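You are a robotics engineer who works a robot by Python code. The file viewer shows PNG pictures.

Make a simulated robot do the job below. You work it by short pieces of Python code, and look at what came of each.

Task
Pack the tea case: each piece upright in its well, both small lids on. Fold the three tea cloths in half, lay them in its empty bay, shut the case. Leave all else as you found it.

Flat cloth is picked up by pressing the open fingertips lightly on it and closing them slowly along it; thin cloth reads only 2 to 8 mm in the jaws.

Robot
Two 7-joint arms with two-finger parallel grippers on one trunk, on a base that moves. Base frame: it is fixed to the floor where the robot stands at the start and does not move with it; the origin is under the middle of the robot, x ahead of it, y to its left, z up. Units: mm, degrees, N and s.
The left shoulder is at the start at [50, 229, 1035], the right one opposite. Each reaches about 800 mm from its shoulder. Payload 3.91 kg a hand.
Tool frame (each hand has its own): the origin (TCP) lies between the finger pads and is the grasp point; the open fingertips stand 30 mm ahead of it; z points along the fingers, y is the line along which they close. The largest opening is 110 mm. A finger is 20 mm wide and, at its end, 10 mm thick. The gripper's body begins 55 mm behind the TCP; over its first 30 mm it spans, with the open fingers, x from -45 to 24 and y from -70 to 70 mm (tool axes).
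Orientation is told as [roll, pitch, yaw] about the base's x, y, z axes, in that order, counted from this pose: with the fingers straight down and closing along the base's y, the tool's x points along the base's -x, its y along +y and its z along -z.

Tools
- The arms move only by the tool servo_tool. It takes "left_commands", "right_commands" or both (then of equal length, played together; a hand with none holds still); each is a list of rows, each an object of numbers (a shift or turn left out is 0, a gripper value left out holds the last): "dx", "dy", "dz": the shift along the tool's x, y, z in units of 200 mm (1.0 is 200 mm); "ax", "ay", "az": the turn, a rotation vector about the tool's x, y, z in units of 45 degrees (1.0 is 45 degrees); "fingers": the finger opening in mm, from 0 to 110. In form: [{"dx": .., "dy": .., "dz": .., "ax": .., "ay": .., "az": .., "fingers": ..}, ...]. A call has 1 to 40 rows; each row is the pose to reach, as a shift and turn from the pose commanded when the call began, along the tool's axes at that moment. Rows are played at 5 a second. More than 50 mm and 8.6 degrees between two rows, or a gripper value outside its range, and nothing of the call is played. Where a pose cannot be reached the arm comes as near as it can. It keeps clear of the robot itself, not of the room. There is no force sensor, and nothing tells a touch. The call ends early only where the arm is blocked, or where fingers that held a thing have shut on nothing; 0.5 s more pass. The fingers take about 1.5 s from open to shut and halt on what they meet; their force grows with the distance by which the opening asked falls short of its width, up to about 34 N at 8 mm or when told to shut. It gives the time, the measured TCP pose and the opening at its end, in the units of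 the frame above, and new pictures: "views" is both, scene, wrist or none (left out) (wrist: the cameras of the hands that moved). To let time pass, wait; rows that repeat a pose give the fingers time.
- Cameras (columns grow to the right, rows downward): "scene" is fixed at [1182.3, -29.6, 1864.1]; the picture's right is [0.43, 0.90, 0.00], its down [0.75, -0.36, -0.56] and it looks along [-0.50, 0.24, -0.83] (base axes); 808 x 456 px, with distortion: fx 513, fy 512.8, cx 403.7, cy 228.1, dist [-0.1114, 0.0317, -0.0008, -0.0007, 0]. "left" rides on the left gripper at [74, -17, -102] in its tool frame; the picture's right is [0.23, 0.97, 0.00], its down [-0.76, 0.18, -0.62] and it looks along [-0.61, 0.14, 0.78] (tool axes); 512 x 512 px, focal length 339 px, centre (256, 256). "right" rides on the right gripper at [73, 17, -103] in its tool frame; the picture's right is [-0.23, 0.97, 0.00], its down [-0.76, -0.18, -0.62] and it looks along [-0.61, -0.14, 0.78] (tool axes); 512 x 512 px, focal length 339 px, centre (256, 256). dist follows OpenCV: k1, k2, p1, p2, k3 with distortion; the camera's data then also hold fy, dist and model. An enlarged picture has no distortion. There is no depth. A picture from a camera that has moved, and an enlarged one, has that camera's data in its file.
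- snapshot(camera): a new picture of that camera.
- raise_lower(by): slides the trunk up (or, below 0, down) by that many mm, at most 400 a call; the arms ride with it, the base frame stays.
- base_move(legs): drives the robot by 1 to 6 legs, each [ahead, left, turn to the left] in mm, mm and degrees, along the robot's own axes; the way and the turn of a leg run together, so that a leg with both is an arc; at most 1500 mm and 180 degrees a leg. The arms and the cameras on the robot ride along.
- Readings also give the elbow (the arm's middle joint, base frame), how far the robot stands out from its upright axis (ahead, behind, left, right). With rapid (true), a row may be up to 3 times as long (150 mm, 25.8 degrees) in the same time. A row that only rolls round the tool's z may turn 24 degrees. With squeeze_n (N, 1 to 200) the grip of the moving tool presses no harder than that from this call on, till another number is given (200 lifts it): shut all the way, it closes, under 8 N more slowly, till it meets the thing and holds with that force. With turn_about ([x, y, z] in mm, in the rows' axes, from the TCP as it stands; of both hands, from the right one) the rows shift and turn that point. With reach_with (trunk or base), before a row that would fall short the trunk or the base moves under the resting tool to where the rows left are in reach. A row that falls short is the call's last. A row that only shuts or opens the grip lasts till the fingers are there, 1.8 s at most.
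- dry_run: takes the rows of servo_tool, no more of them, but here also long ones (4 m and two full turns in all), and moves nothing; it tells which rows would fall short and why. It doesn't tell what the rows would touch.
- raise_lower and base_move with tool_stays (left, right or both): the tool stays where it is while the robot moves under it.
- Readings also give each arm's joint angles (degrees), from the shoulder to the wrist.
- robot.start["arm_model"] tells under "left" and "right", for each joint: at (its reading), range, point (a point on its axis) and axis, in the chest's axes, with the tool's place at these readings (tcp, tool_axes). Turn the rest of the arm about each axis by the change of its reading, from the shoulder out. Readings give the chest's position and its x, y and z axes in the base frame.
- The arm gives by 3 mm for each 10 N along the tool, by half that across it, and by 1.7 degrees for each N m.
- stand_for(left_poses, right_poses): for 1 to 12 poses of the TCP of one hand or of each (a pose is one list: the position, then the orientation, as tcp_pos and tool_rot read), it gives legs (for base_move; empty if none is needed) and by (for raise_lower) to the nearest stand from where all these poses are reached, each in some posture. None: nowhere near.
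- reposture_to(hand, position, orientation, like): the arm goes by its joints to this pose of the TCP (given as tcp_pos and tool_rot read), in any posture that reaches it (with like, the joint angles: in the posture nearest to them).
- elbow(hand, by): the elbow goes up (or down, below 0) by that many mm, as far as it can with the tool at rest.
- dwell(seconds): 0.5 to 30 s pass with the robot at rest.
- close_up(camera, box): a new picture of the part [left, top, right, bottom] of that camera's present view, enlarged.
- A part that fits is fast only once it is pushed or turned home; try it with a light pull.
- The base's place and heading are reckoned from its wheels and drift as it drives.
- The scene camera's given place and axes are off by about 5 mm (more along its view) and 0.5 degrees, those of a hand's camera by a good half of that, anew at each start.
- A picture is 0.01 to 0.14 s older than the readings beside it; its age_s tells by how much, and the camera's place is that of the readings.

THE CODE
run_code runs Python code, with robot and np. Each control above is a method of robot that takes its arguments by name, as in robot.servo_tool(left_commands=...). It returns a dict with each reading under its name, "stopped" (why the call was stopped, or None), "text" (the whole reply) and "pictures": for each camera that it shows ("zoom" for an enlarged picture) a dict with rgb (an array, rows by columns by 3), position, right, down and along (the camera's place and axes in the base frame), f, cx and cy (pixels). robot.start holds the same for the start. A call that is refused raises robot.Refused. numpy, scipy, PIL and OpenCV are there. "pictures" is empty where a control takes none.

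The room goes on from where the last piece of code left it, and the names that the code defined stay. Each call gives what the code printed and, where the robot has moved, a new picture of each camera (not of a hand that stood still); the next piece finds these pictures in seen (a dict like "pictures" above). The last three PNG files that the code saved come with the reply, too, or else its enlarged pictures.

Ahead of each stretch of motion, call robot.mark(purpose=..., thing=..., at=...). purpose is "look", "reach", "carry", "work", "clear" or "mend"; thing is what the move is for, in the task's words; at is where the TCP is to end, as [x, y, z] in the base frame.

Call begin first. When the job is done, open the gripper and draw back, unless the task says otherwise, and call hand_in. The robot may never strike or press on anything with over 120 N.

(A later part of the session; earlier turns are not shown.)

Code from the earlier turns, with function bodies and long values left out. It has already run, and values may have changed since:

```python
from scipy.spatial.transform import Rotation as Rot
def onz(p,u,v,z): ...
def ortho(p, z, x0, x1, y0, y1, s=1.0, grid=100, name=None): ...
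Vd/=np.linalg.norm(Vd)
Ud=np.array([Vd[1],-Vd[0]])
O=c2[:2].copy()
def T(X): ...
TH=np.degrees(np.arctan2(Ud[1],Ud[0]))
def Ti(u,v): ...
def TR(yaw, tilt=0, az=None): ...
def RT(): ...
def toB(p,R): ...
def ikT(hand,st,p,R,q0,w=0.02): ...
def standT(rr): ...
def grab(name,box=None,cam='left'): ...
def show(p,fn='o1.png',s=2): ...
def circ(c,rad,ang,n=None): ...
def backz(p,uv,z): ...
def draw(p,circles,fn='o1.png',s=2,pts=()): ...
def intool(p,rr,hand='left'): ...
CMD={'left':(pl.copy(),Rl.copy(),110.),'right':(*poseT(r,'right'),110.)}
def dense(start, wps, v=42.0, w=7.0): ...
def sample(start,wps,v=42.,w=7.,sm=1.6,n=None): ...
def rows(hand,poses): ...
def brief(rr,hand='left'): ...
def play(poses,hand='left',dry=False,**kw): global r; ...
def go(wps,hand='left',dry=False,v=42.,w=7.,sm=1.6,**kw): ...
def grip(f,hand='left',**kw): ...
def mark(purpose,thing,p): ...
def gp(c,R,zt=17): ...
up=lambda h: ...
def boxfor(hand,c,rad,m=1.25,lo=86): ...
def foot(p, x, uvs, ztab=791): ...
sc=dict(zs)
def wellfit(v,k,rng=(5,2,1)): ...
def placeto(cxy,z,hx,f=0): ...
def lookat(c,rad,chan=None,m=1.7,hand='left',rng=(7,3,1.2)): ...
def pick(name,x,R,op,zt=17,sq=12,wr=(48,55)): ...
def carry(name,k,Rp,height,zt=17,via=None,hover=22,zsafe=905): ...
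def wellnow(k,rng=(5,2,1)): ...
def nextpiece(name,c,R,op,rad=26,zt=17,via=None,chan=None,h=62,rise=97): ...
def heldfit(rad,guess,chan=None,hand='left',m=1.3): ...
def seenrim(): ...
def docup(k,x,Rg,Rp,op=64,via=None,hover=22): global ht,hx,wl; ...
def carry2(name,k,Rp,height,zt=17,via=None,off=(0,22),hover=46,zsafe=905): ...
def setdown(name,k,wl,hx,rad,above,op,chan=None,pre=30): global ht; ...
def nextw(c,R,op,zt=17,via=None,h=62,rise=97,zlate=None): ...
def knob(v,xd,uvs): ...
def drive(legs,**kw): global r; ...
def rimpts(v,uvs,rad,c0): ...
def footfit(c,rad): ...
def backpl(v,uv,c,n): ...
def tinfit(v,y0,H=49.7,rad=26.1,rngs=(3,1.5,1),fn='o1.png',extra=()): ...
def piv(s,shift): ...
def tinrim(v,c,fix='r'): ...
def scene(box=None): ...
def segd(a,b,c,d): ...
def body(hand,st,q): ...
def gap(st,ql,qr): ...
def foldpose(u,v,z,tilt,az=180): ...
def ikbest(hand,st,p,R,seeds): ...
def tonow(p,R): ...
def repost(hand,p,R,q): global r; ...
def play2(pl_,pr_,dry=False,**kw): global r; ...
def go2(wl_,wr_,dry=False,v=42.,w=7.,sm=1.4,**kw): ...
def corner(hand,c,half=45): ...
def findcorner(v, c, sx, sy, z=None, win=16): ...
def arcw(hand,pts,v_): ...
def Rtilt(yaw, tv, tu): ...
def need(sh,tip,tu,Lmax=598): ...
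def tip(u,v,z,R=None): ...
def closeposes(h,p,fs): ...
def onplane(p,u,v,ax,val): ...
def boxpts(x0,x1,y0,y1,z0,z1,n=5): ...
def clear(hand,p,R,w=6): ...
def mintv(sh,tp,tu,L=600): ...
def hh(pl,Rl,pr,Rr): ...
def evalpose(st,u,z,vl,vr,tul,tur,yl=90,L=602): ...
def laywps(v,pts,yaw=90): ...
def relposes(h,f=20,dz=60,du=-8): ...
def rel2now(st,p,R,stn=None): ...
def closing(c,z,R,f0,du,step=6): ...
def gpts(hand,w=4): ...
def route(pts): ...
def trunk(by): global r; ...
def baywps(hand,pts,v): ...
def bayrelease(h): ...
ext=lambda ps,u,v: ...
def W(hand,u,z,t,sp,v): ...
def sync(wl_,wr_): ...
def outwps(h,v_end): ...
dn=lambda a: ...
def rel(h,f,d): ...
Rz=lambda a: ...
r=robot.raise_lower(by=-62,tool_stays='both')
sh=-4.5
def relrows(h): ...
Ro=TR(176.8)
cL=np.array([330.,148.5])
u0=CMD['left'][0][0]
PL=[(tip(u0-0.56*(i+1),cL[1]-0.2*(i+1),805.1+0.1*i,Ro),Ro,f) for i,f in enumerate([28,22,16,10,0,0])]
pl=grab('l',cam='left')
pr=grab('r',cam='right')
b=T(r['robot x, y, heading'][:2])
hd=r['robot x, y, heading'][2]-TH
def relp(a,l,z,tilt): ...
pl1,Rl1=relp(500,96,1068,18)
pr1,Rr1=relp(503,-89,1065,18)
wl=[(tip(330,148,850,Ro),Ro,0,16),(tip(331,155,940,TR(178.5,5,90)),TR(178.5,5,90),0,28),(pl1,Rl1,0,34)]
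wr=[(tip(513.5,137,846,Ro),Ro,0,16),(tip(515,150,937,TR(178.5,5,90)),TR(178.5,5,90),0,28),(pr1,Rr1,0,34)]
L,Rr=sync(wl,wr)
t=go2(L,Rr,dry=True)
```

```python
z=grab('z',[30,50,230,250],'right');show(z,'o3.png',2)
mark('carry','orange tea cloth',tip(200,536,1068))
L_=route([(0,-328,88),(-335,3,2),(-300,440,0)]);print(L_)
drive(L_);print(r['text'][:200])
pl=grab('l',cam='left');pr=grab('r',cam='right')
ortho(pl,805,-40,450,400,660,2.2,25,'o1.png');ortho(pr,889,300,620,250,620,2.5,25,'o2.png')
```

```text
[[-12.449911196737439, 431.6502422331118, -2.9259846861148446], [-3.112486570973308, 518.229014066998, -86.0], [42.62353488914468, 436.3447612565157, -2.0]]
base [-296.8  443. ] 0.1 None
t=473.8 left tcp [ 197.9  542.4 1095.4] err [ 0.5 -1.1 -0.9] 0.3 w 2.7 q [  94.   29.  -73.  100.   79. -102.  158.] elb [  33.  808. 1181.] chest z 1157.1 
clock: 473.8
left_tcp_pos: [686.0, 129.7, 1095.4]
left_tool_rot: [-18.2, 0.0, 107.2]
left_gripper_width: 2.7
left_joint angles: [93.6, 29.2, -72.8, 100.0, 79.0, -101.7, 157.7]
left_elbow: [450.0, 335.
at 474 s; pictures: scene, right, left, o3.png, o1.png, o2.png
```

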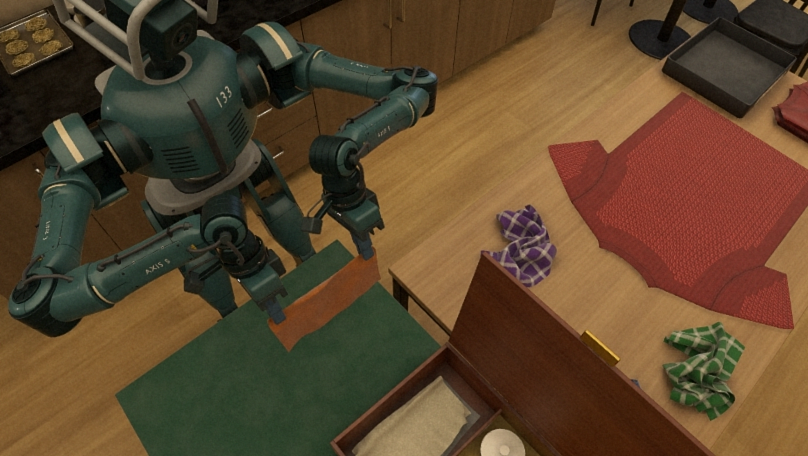

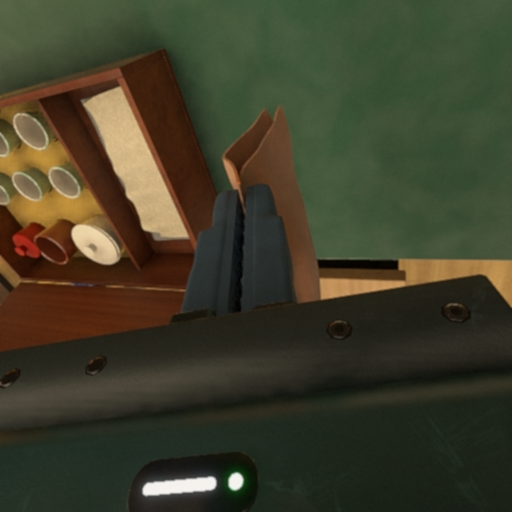

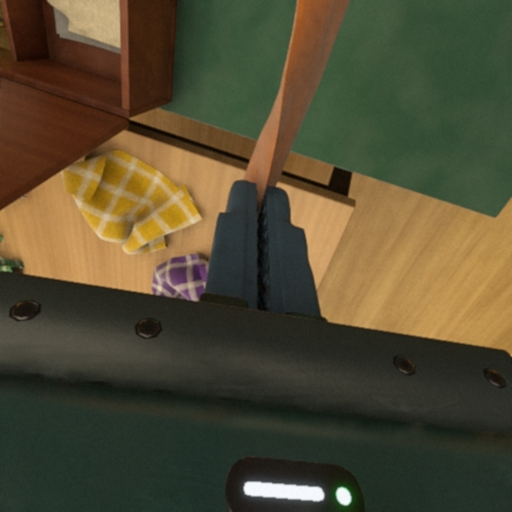

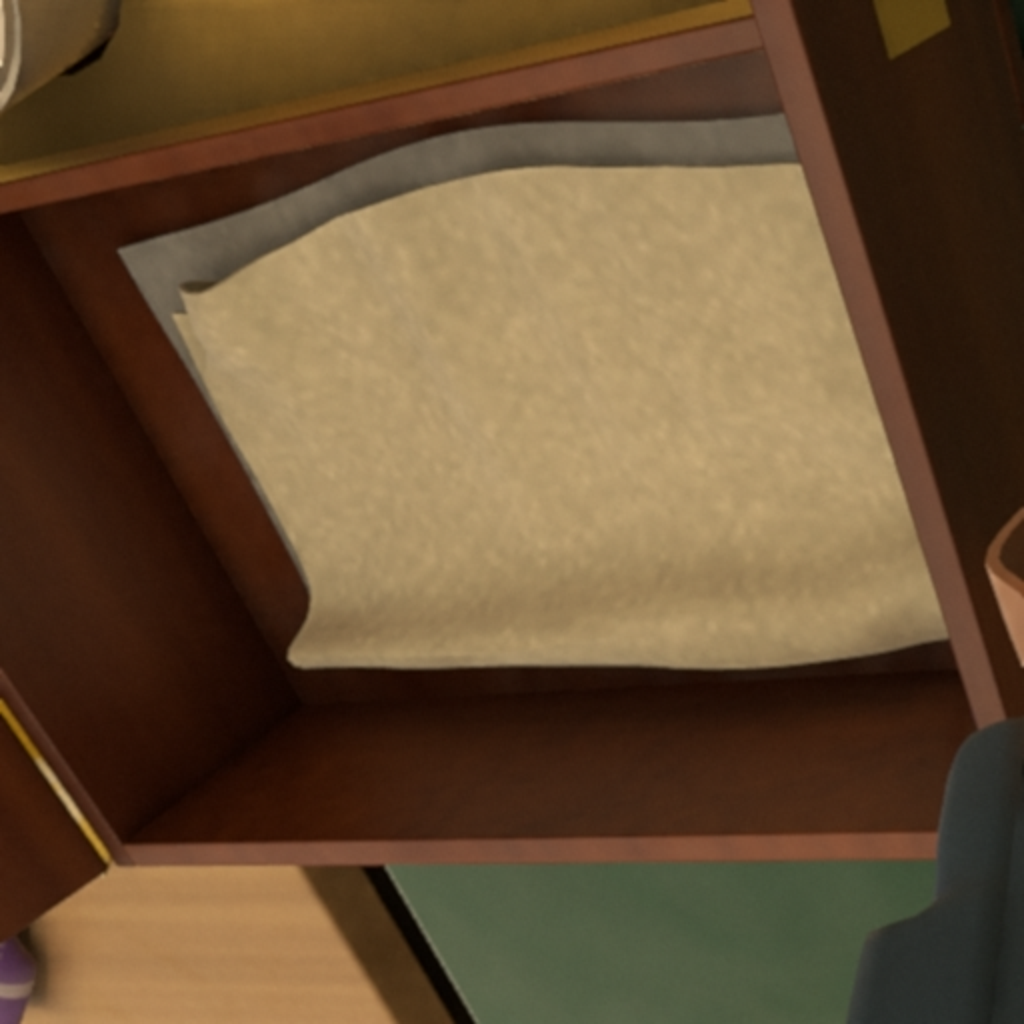

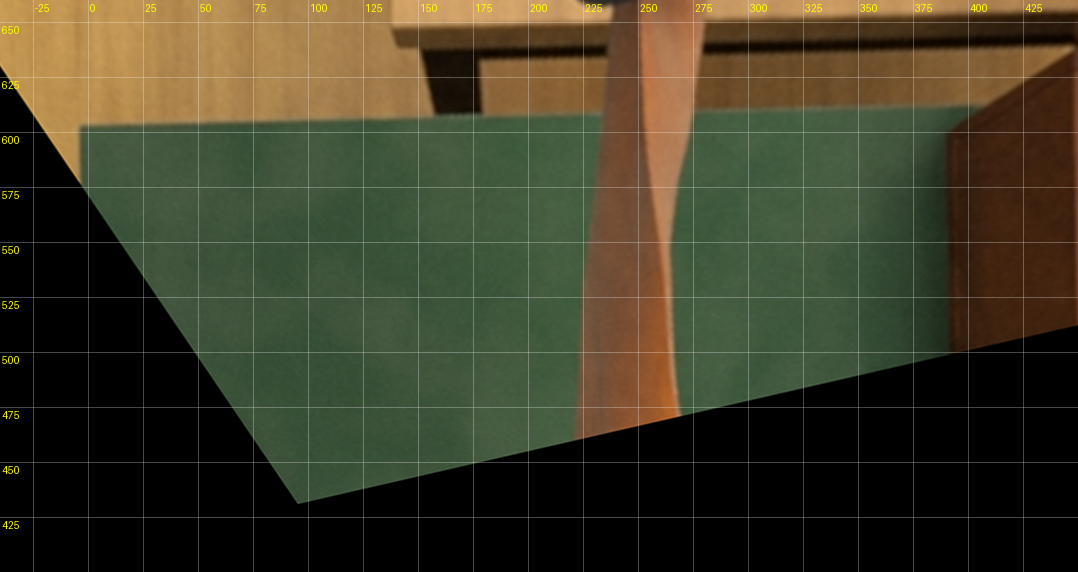

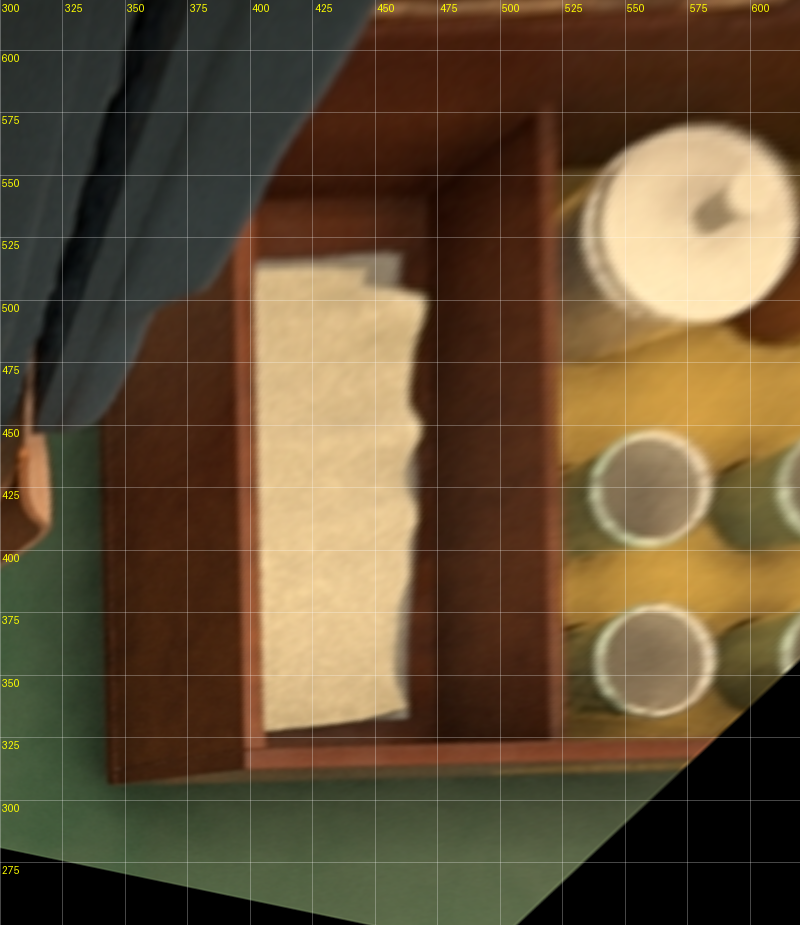

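```python
print(O,Ud,Vd,TH)
def reframe(p_now,p_want,rot):
    global O,Ud,Vd,TH
    cb={h:toB(CMD[h][0],CMD[h][1]) for h in CMD}
    X=Ti(*p_now);TH=TH+rot;Ud=dn(TH);Vd=dn(TH+90);O=X-p_want[0]*Ud-p_want[1]*Vd
    for h in CMD: CMD[h]=(T(cb[h][0]),RT().T@cb[h][1],CMD[h][2])
OLD=(O.copy(),TH)
reframe((397.5,312),(401,300),1.25)
print(T(r['robot x, y, heading'][:2]),r['robot x, y, heading'][2]-TH);brief(r);brief(r,'right')
st=standT(r)
VL_,VR_=532,347
IN=[(376,1012,30,40),(486,1012,47,36),(520,985,53,26),(526,948,56,20)]
LAY=[(527,918,56,14),(508,903,48,16),(486,889,39,16),(465.5,875,33,14),(449.5,864,28.5,12)]
for dh,dz in [(0,-62),(0,-80),(1.2,-62)]:
    s2=(st[0]+[0,0,dz],Rz(dh)@st[1])
    for h,v in(('left',VL_),('right',VR_)):
        q=np.array(r[h+'_joint angles']);o=[]
        for w_ in baywps(h,IN+LAY,v):
            q,e1,e2,el=ikT(h,s2,w_[0],w_[1],q);o.append((round(q[3]),float(e1)))
        print((dh,dz),h,o)
print([clear('right',w_[0]-np.array([sh,-2,0]),w_[1]) for w_ in baywps('right',LAY,VR_)])
pl=grab('l',cam='left');pr=grab('r',cam='right')
ortho(pl,892,350,620,450,650,3,25,'o1.png');ortho(pr,889,350,620,270,600,3,25,'o2.png')
```

```text
[ 657.1 -446.9] [1.  0.3] [-0.3  1. ] 17.174015313885157
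[-290.3  446.1] -1.124015313885156
t=473.8 left tcp [ 206.5  534.7 1095.4] err [ 0.4 -1.1 -0.9] 0.3 w 2.7 q [  94.   29.  -73.  100.   79. -102.  158.] elb [  47.  804. 1181.] chest z 1157.1 
t=473.8 right tcp [ 205.9  348.2 1094.5] err [-0.2 -3.   1.4] 0.3 w 2.4 q [ 97.  28. -77.  99.  81. -99. -22.] elb [  35.   82. 1195.] chest z 1157.1 
(0, -62) left [(68, 0.0), (45, 0.0), (35, 0.0), (36, 0.0), (34, 0.0), (34, 0.0), (32, 0.0), (34, 0.0), (35, 0.0)]
(0, -62) right [(65, 0.0), (40, 0.0), (27, 0.0), (28, 0.0), (24, 0.0), (25, 0.0), (22, 0.0), (25, 0.0), (26, 0.0)]
(0, -80) left [(66, 0.0), (44, 0.0), (34, 0.0), (36, 0.0), (35, 0.0), (35, 0.0), (33, 0.0), (35, 0.0), (35, 0.0)]
(0, -80) right [(63, 0.0), (38, 0.0), (26, 0.0), (28, 0.0), (26, 0.0), (27, 0.0), (23, 0.0), (26, 0.0), (27, 0.0)]
(1.2, -62) left [(66, 0.0), (42, 0.0), (31, 0.0), (32, 0.0), (29, 0.0), (30, 0.0), (28, 0.0), (30, 0.0), (31, 0.0)]
(1.2, -62) right [(67, 0.0), (43, 0.0), (32, 0.0), (32, 0.0), (30, 0.0), (30, 0.0), (28, 0.0), (30, 0.0), (31, 0.0)]
[(33, 'front'), (28, 'front'), (28, 'front'), (24, 'left'), (8, 'left')]
at 474 s; pictures: o1.png, o2.png
```

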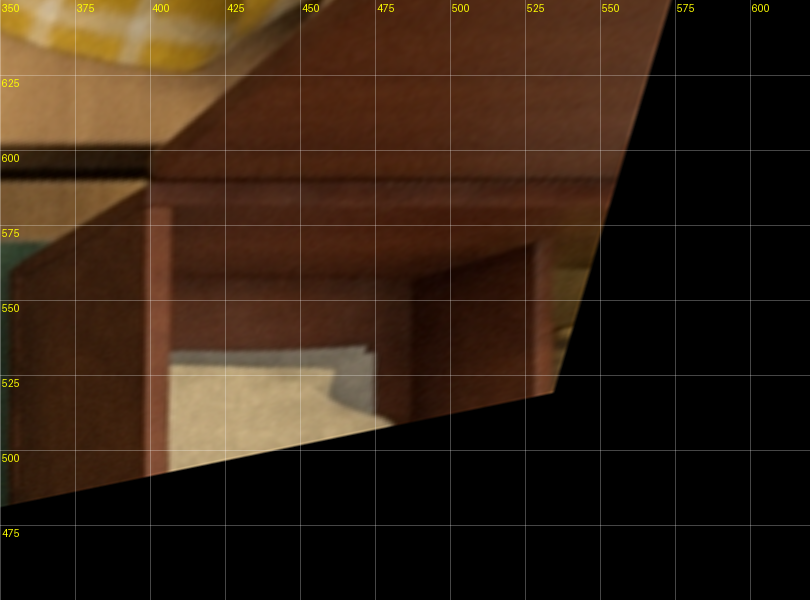

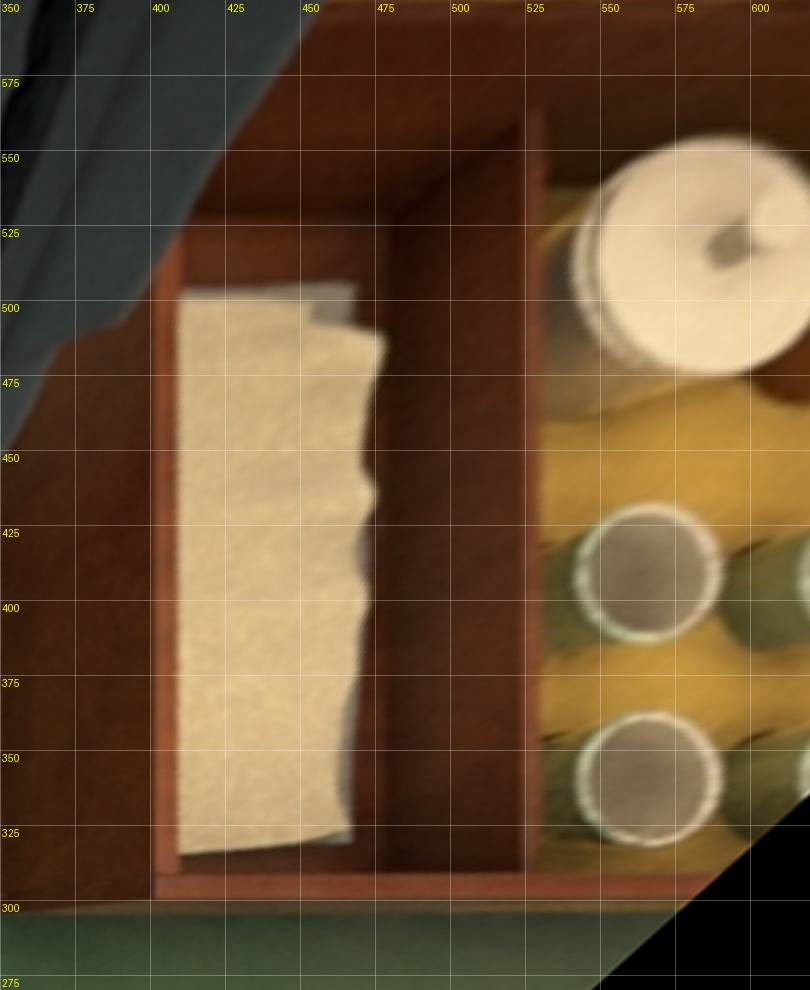

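```python
mark('carry','orange tea cloth',tip(523,532,951))
trunk(-60)
IN=[(376,1012,30,40),(484,1012,47,36),(517,986,53,26),(523,950,56,20)]
L,Rr=baywps('left',IN,VL_),baywps('right',IN,VR_)
t=go2(L,Rr,dry=True)
if 'every row' in t:
    go2(L,Rr)
    s_=scene([330,300,520,456]);show(s_,'o3.png',1.5)
    pl=grab('l',cam='left');pr=grab('r',cam='right')
    show(pl,'o1.png',1.5);show(pr,'o2.png',1.5)
```

```text
t=475.5 left tcp [ 206.2  535.  1036. ] err [ 0.4 -1.1 -0.9] 0.4 w 2.7 q [  94.   29.  -73.  100.   79. -102.  158.] elb [  47.  804. 1120.] chest z 1097.3 
t=475.5 right tcp [ 205.6  348.9 1034.8] err [-0.2 -3.   1.4] 0.3 w 2.4 q [ 97.  28. -77.  99.  81. -99. -22.] elb [  35.   83. 1135.] chest z 1097.3 
12 every row is in reach
t=478.6 left tcp [495.9 529.5 969.6] err [ 0.8 -2.5 -0.2] 0.5 w 2.7 q [ 84.   5. -80.  38.  41. -46. 138.] elb [  76.  677. 1073.] chest z 1100.3 
t=478.6 right tcp [498.7 343.7 968.7] err [ 0.6 -3.3  1.9] 0.5 w 2.4 q [ 86.   2. -84.  32.  47. -42. -46.] elb [  67.  219. 1079.] chest z 1100.3
at 479 s; pictures: scene, right, left, o3.png, o1.png, o2.png
```

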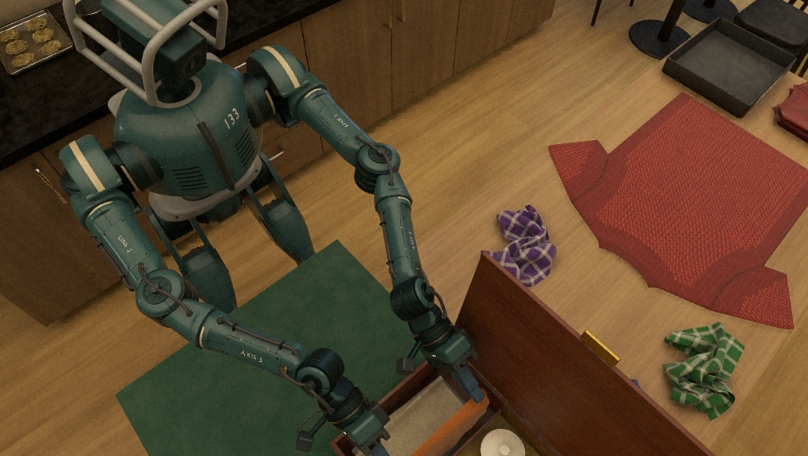

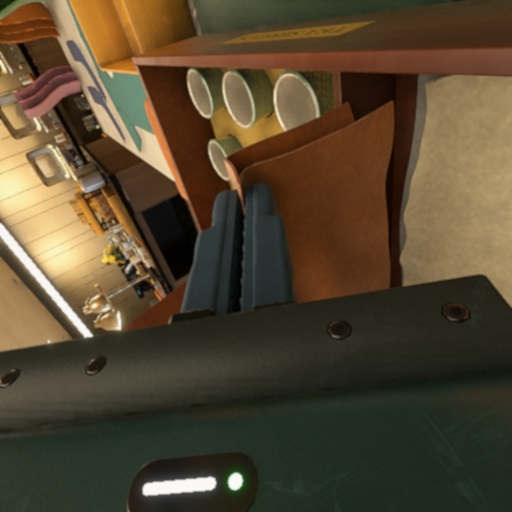

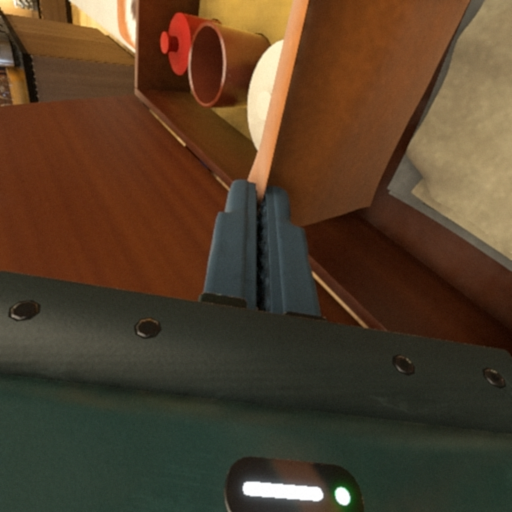

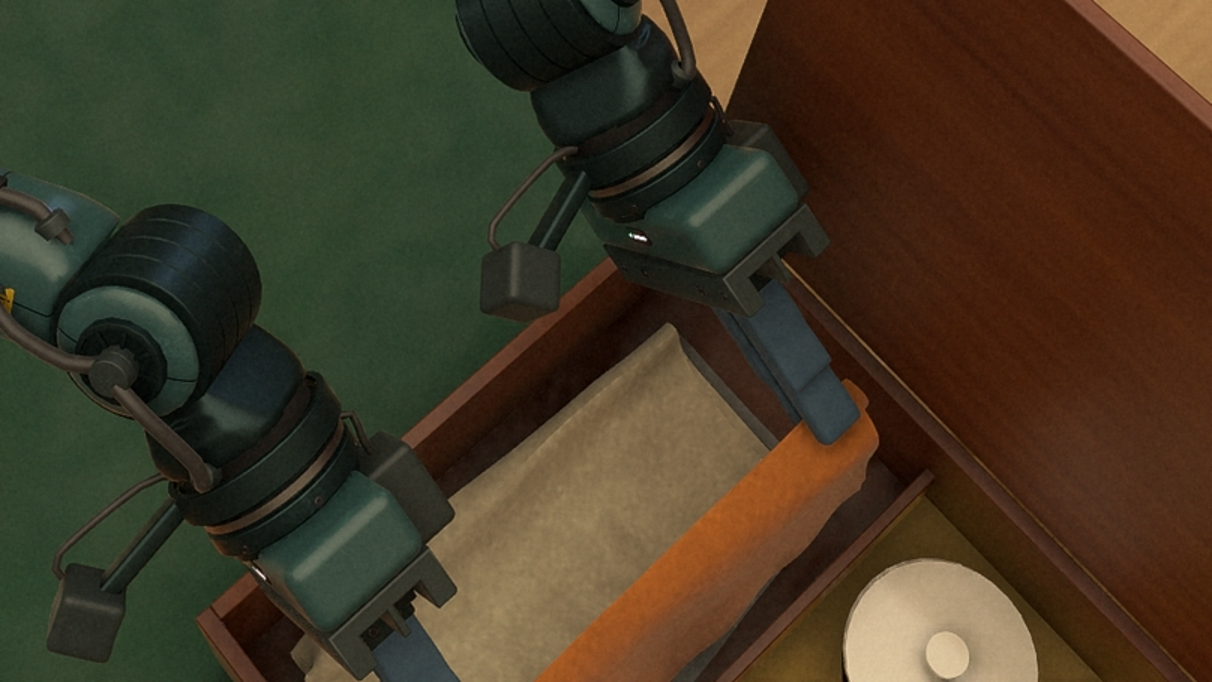

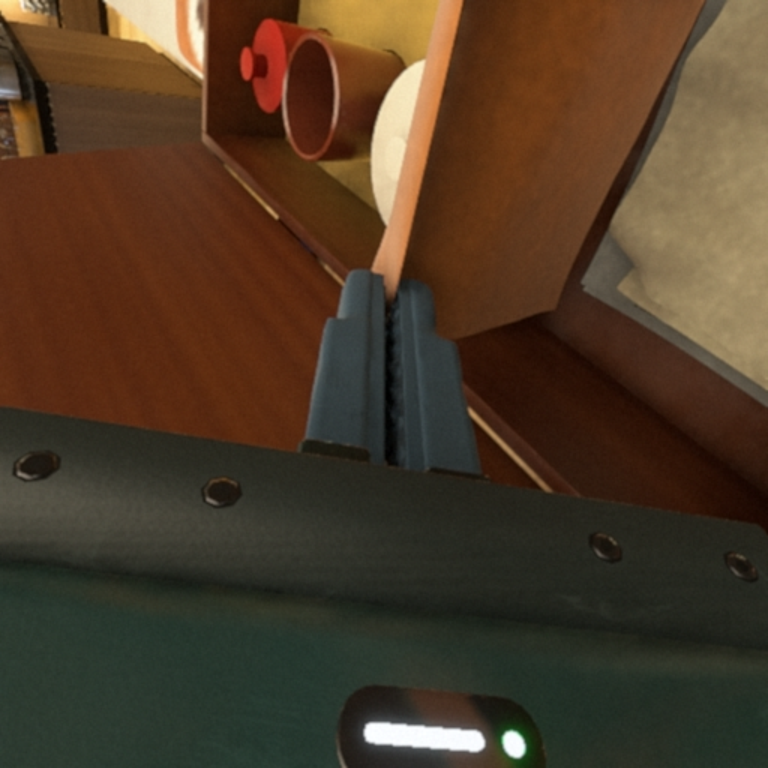

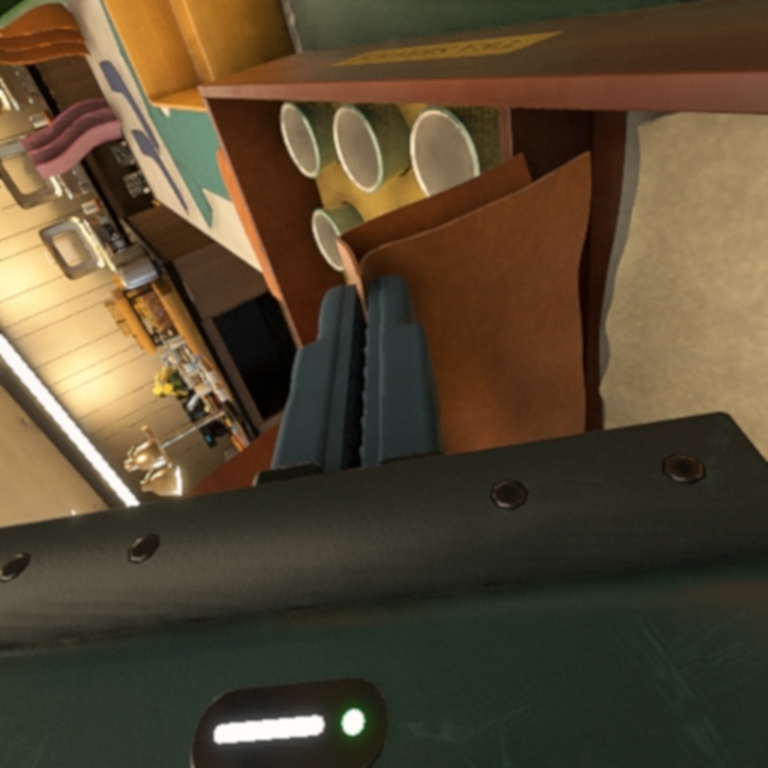

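```python
VL_,VR_=533.5,348.5
LAY=[(524,924,56,14),(506,907,48,16),(485,891,39,16),(465,876,32.5,14),(448.5,863,27,12)]
print([clear('left',w_[0]-np.array([sh,-2,0]),w_[1]) for w_ in baywps('left',LAY,VL_)],[clear('right',w_[0]-np.array([sh,-2,0]),w_[1]) for w_ in baywps('right',LAY,VR_)])
L,Rr=sync(baywps('left',LAY,VL_),baywps('right',LAY,VR_))
mark('carry','orange tea cloth',L[-1][0])
t=go2(L,Rr,dry=True)
if 'every row' in t:
    go2(L,Rr)
    s_=scene([330,300,520,456]);show(s_,'o3.png',1.5)
    pl=grab('l',cam='left');pr=grab('r',cam='right')
    show(pl,'o1.png',1.5);show(pr,'o2.png',1.5)
```

```text
[(17, 'lid'), (17, 'lid'), (16, 'lid'), (17, 'lid'), (6, 'left')] [(38, 'front'), (31, 'front'), (30, 'front'), (24, 'left'), (8, 'left')]
9 every row is in reach
t=481.2 left tcp [433.  531.2 891.9] err [ 1.1 -2.3 -0.8] 0.6 w 2.7 q [ 83.   2. -77.  31.  62. -67. 122.] elb [  74.  662. 1063.] chest z 1096.9 
t=481.2 right tcp [435.5 345.3 892.1] err [ 0.7 -3.2  2.4] 0.3 w 2.4 q [ 84.  -3. -76.  22.  63. -65. -64.] elb [  65.  245. 1068.] chest z 1096.9
at 481 s; pictures: scene, right, left, o3.png, o1.png, o2.png
```

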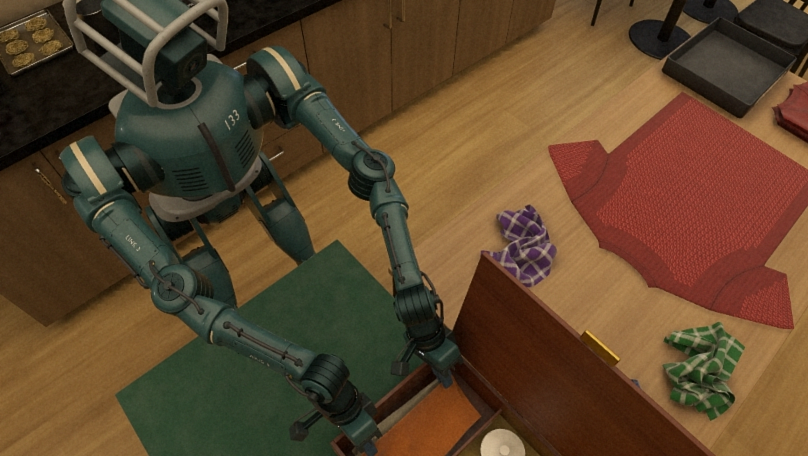

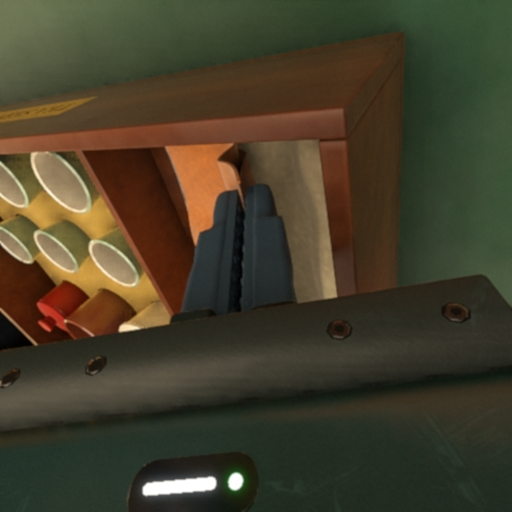

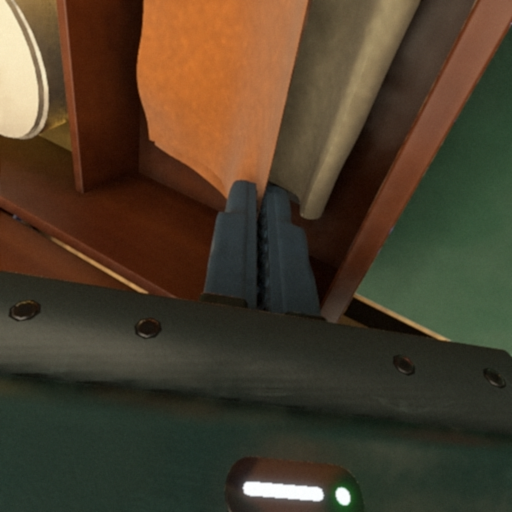

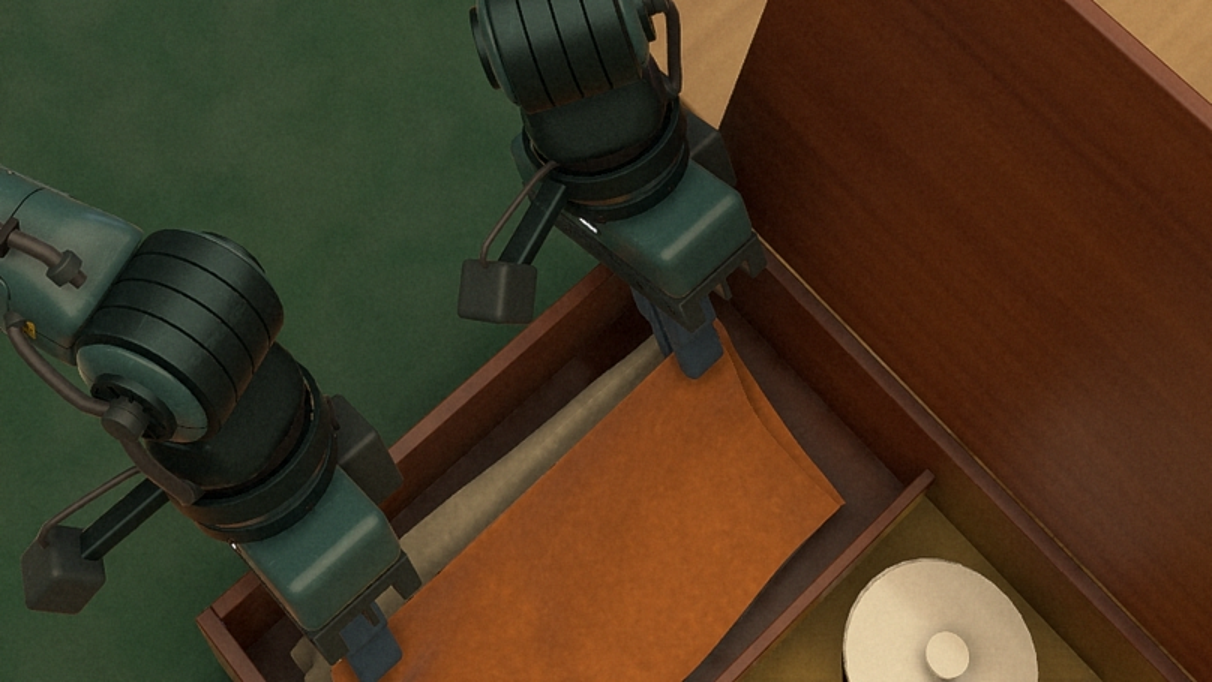

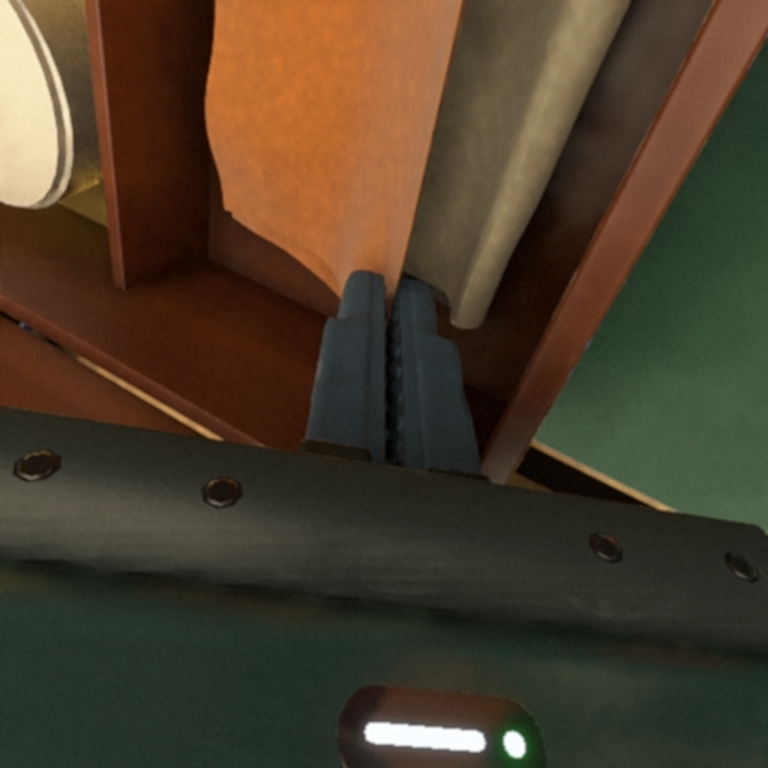

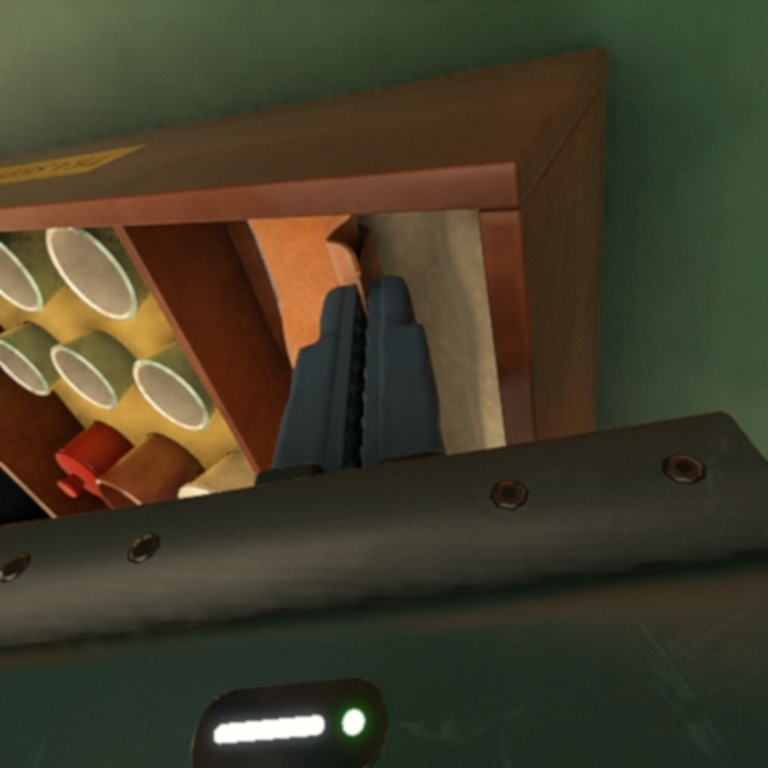

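```python
sA=scene([455,235,535,295]);show(sA,'o1.png',2)
sB=scene([425,315,505,375]);show(sB,'o2.png',2)
sC=scene([430,230,730,456]);show(sC,'o3.png',2)
```

```text
at 481 s; pictures: o1.png, o2.png, o3.png
```

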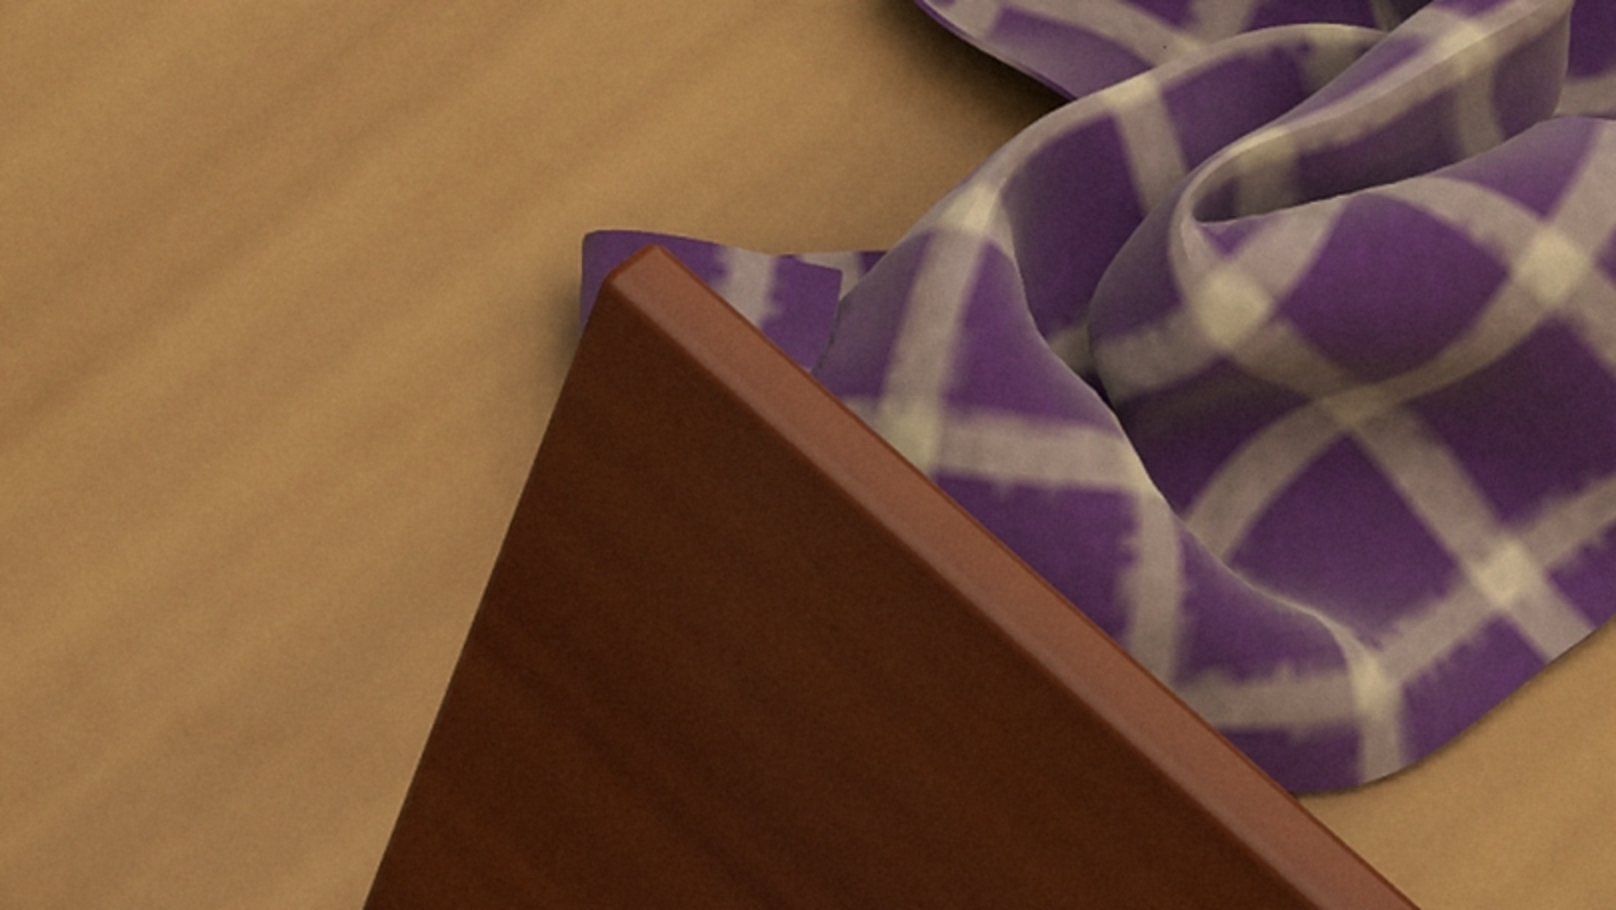

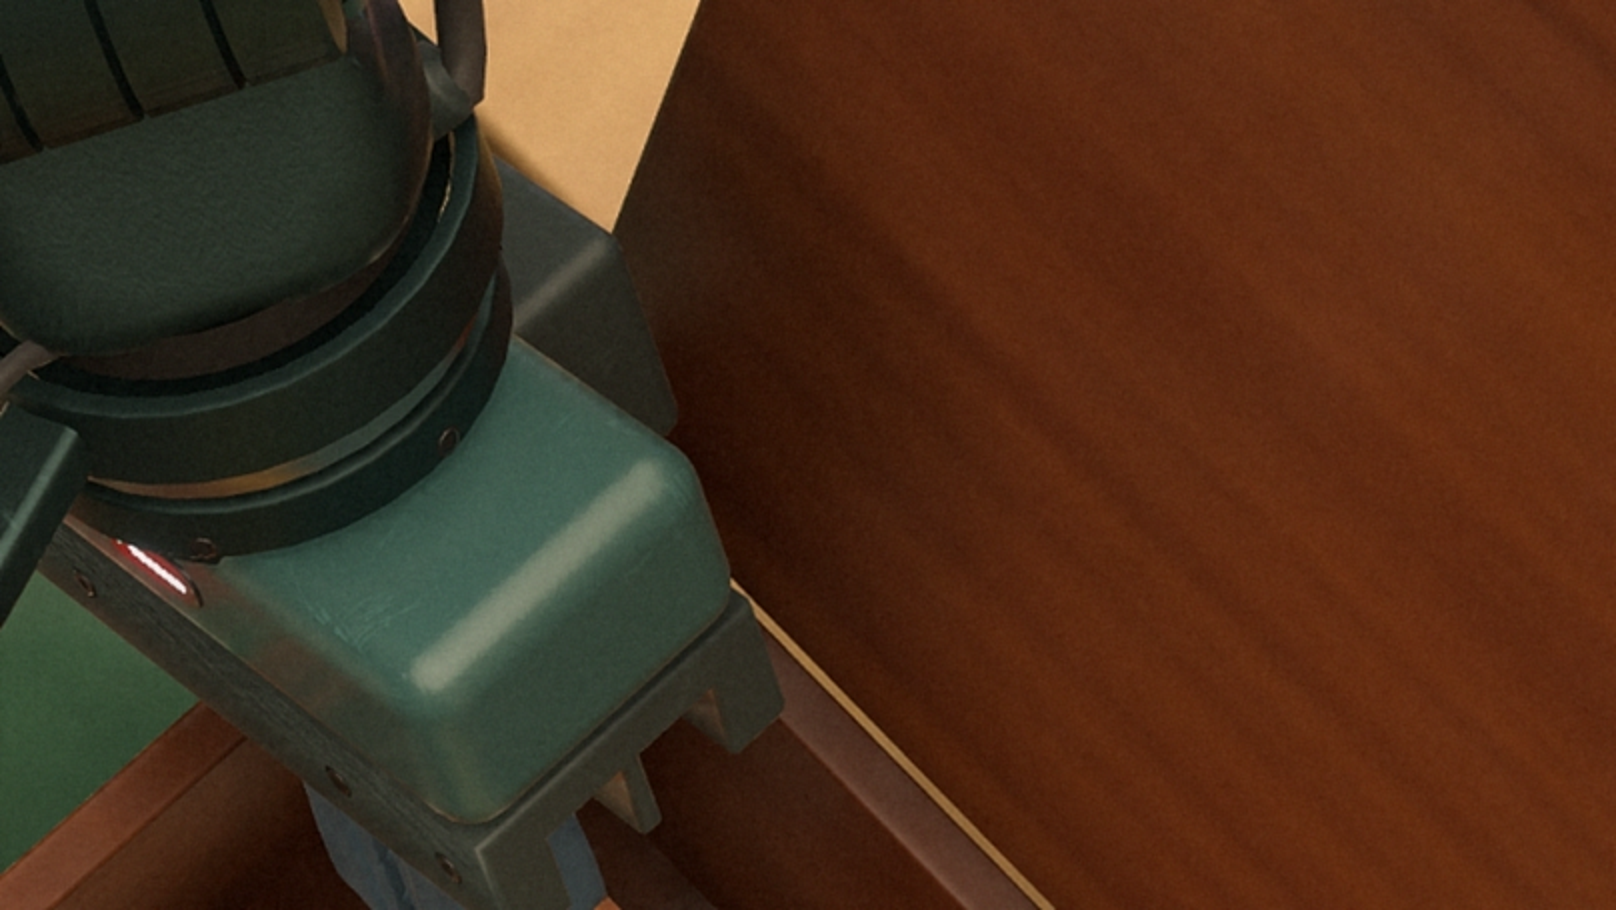

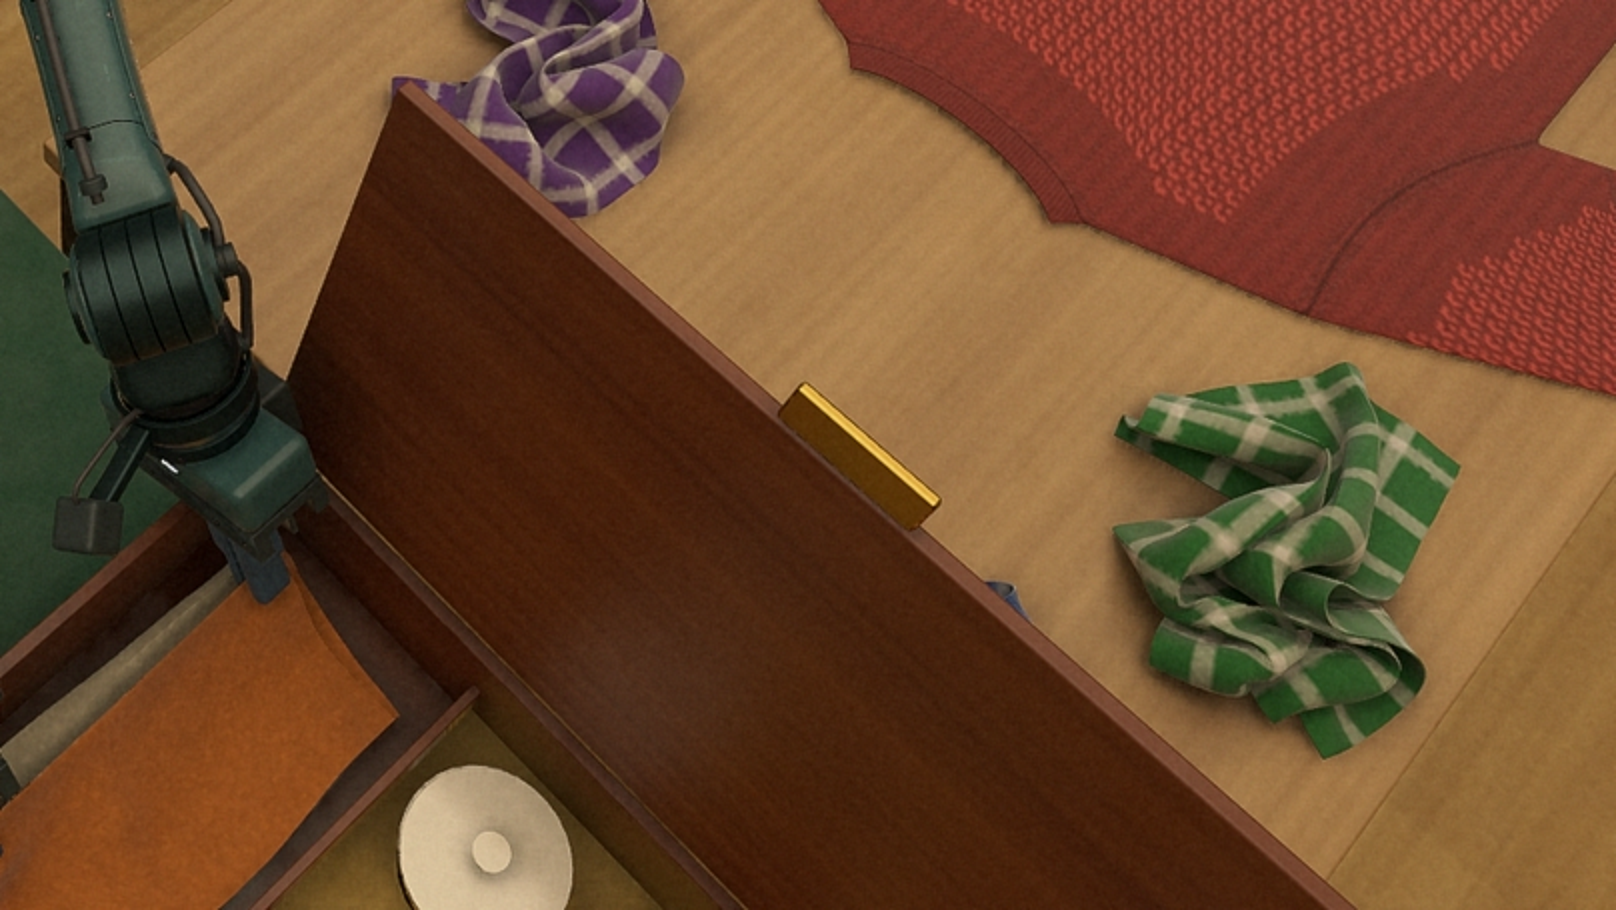

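```python
p0=dict(robot.start['pictures']['scene']);p0.update(position=sc['position'],right=sc['right'],down=sc['down'],along=sc['along'])
for u in (396,400,404):
    a=onplane(sA,607/2,283/2,0,u);b2=onplane(sA,655/2,244/2,0,u);e=onplane(sB,612/2,232/2,0,u);e2=onplane(sA,363/2,909/2,0,u)
    print(u,a,b2,np.linalg.norm(a-b2).round(1),e,'angle',np.degrees(np.arctan2(a[2]-e[2],-(a[1]-e[1]))).round(1),'len',np.hypot(a[1]-593,a[2]-889).round(1))
for zz in (883,886,889): print(zz,onz(sB,733/2,580/2,zz),onz(sB,0,877/2,zz),onz(sB,200/2,703/2,zz))
HV,HZ=591.,893.
def lidpose(th,rad=262,utip=416,off=4.,pitch=0):
    t=np.radians(th);d=np.array([0,-np.cos(t),np.sin(t)]);n=np.array([0,np.sin(t),np.cos(t)])
    R=np.stack([d,-n,[1,0,0]],1)
    if pitch: R=Rot.from_rotvec(np.radians(pitch)*d).as_matrix()@R
    p=np.array([utip,HV,HZ])+rad*d+off*n
    return p-30*R[:,2],R
print(np.linalg.det(lidpose(30)[1]),np.abs(lidpose(0)[1]-TR(90,90,0)).max())
st=standT(r);q=np.array(r['left_joint angles'])
for nm,(p,R) in [('out',(tip(400,528,960,TR(90,40,0)),TR(90,40,0))),('pre',lidpose(101,utip=370))]+[(th,lidpose(th)) for th in (101,85,70,55,40,25,12,3)]+[('out',lidpose(3,utip=360))]:
    q,e1,e2,el=ikT('left',st,p,R,q);print(nm,p.round(),q.round(),e1,e2,el.round())
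```

```text
396 [ 396.   636.9 1183.6] [ 396.   644.  1183.7] 7.1 [396.  599.6 938.1] angle 98.6 len 297.9
400 [ 400.   630.6 1195.5] [ 400.   637.6 1195.5] 7.0 [400.  593.9 954.3] angle 98.6 len 308.8
404 [ 404.   624.2 1207.4] [ 404.   631.1 1207.4] 6.9 [404.  588.2 970.4] angle 98.6 len 319.9
883 [428.7 596.5 883. ] [394.1 495.6 883. ] [394.1 531.2 883. ]
886 [429.3 595.5 886. ] [394.8 495.  886. ] [394.8 530.4 886. ]
889 [429.9 594.5 889. ] [395.5 494.3 889. ] [395.5 529.6 889. ]
1.0 2.220446049250313e-16
out [381. 528. 983.] [ 86.  19. -77.  73.  50. -76. 144.] 0.0 0.0 [  66.  753. 1079.]
pre [ 340.  645. 1149.] [ 46. -21.  12. 109.  -8. -61. 172.] 0.0 0.0 [-12. 565. 909.]
101 [ 386.  645. 1149.] [ 51. -19.  15.  97.  -8. -54. 172.] 0.0 0.0 [  6. 572. 928.]
85 [ 386.  572. 1154.] [ 50. -22.   5.  94. -19. -52. 169.] 0.0 0.0 [ -3. 553. 929.]
70 [ 386.  505. 1141.] [ 49. -23.  -6.  89. -29. -50. 169.] 0.0 0.0 [ -9. 547. 925.]
55 [ 386.  444. 1110.] [ 48. -23. -15.  81. -39. -48. 170.] 0.0 0.0 [-15. 545. 920.]
40 [ 386.  393. 1064.] [ 47. -23. -23.  73. -49. -47. 171.] 0.0 0.0 [-19. 542. 916.]
25 [ 386.  355. 1007.] [ 46. -23. -30.  63. -58. -45. 172.] 1.8 0.4 [-23. 540. 913.]
12 [386. 336. 951.] [ 45. -23. -34.  55. -66. -44. 172.] 5.1 1.0 [-28. 539. 909.]
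3 [386. 330. 911.] [ 44. -23. -36.  49. -71. -43. 172.] 7.9 1.4 [-31. 539. 906.]
out [330. 330. 911.] [ 34. -22. -40.  63. -73. -48. 167.] 0.0 0.0 [-67. 544. 870.]
at 481 s; pictures: none, as the robot has not moved
```

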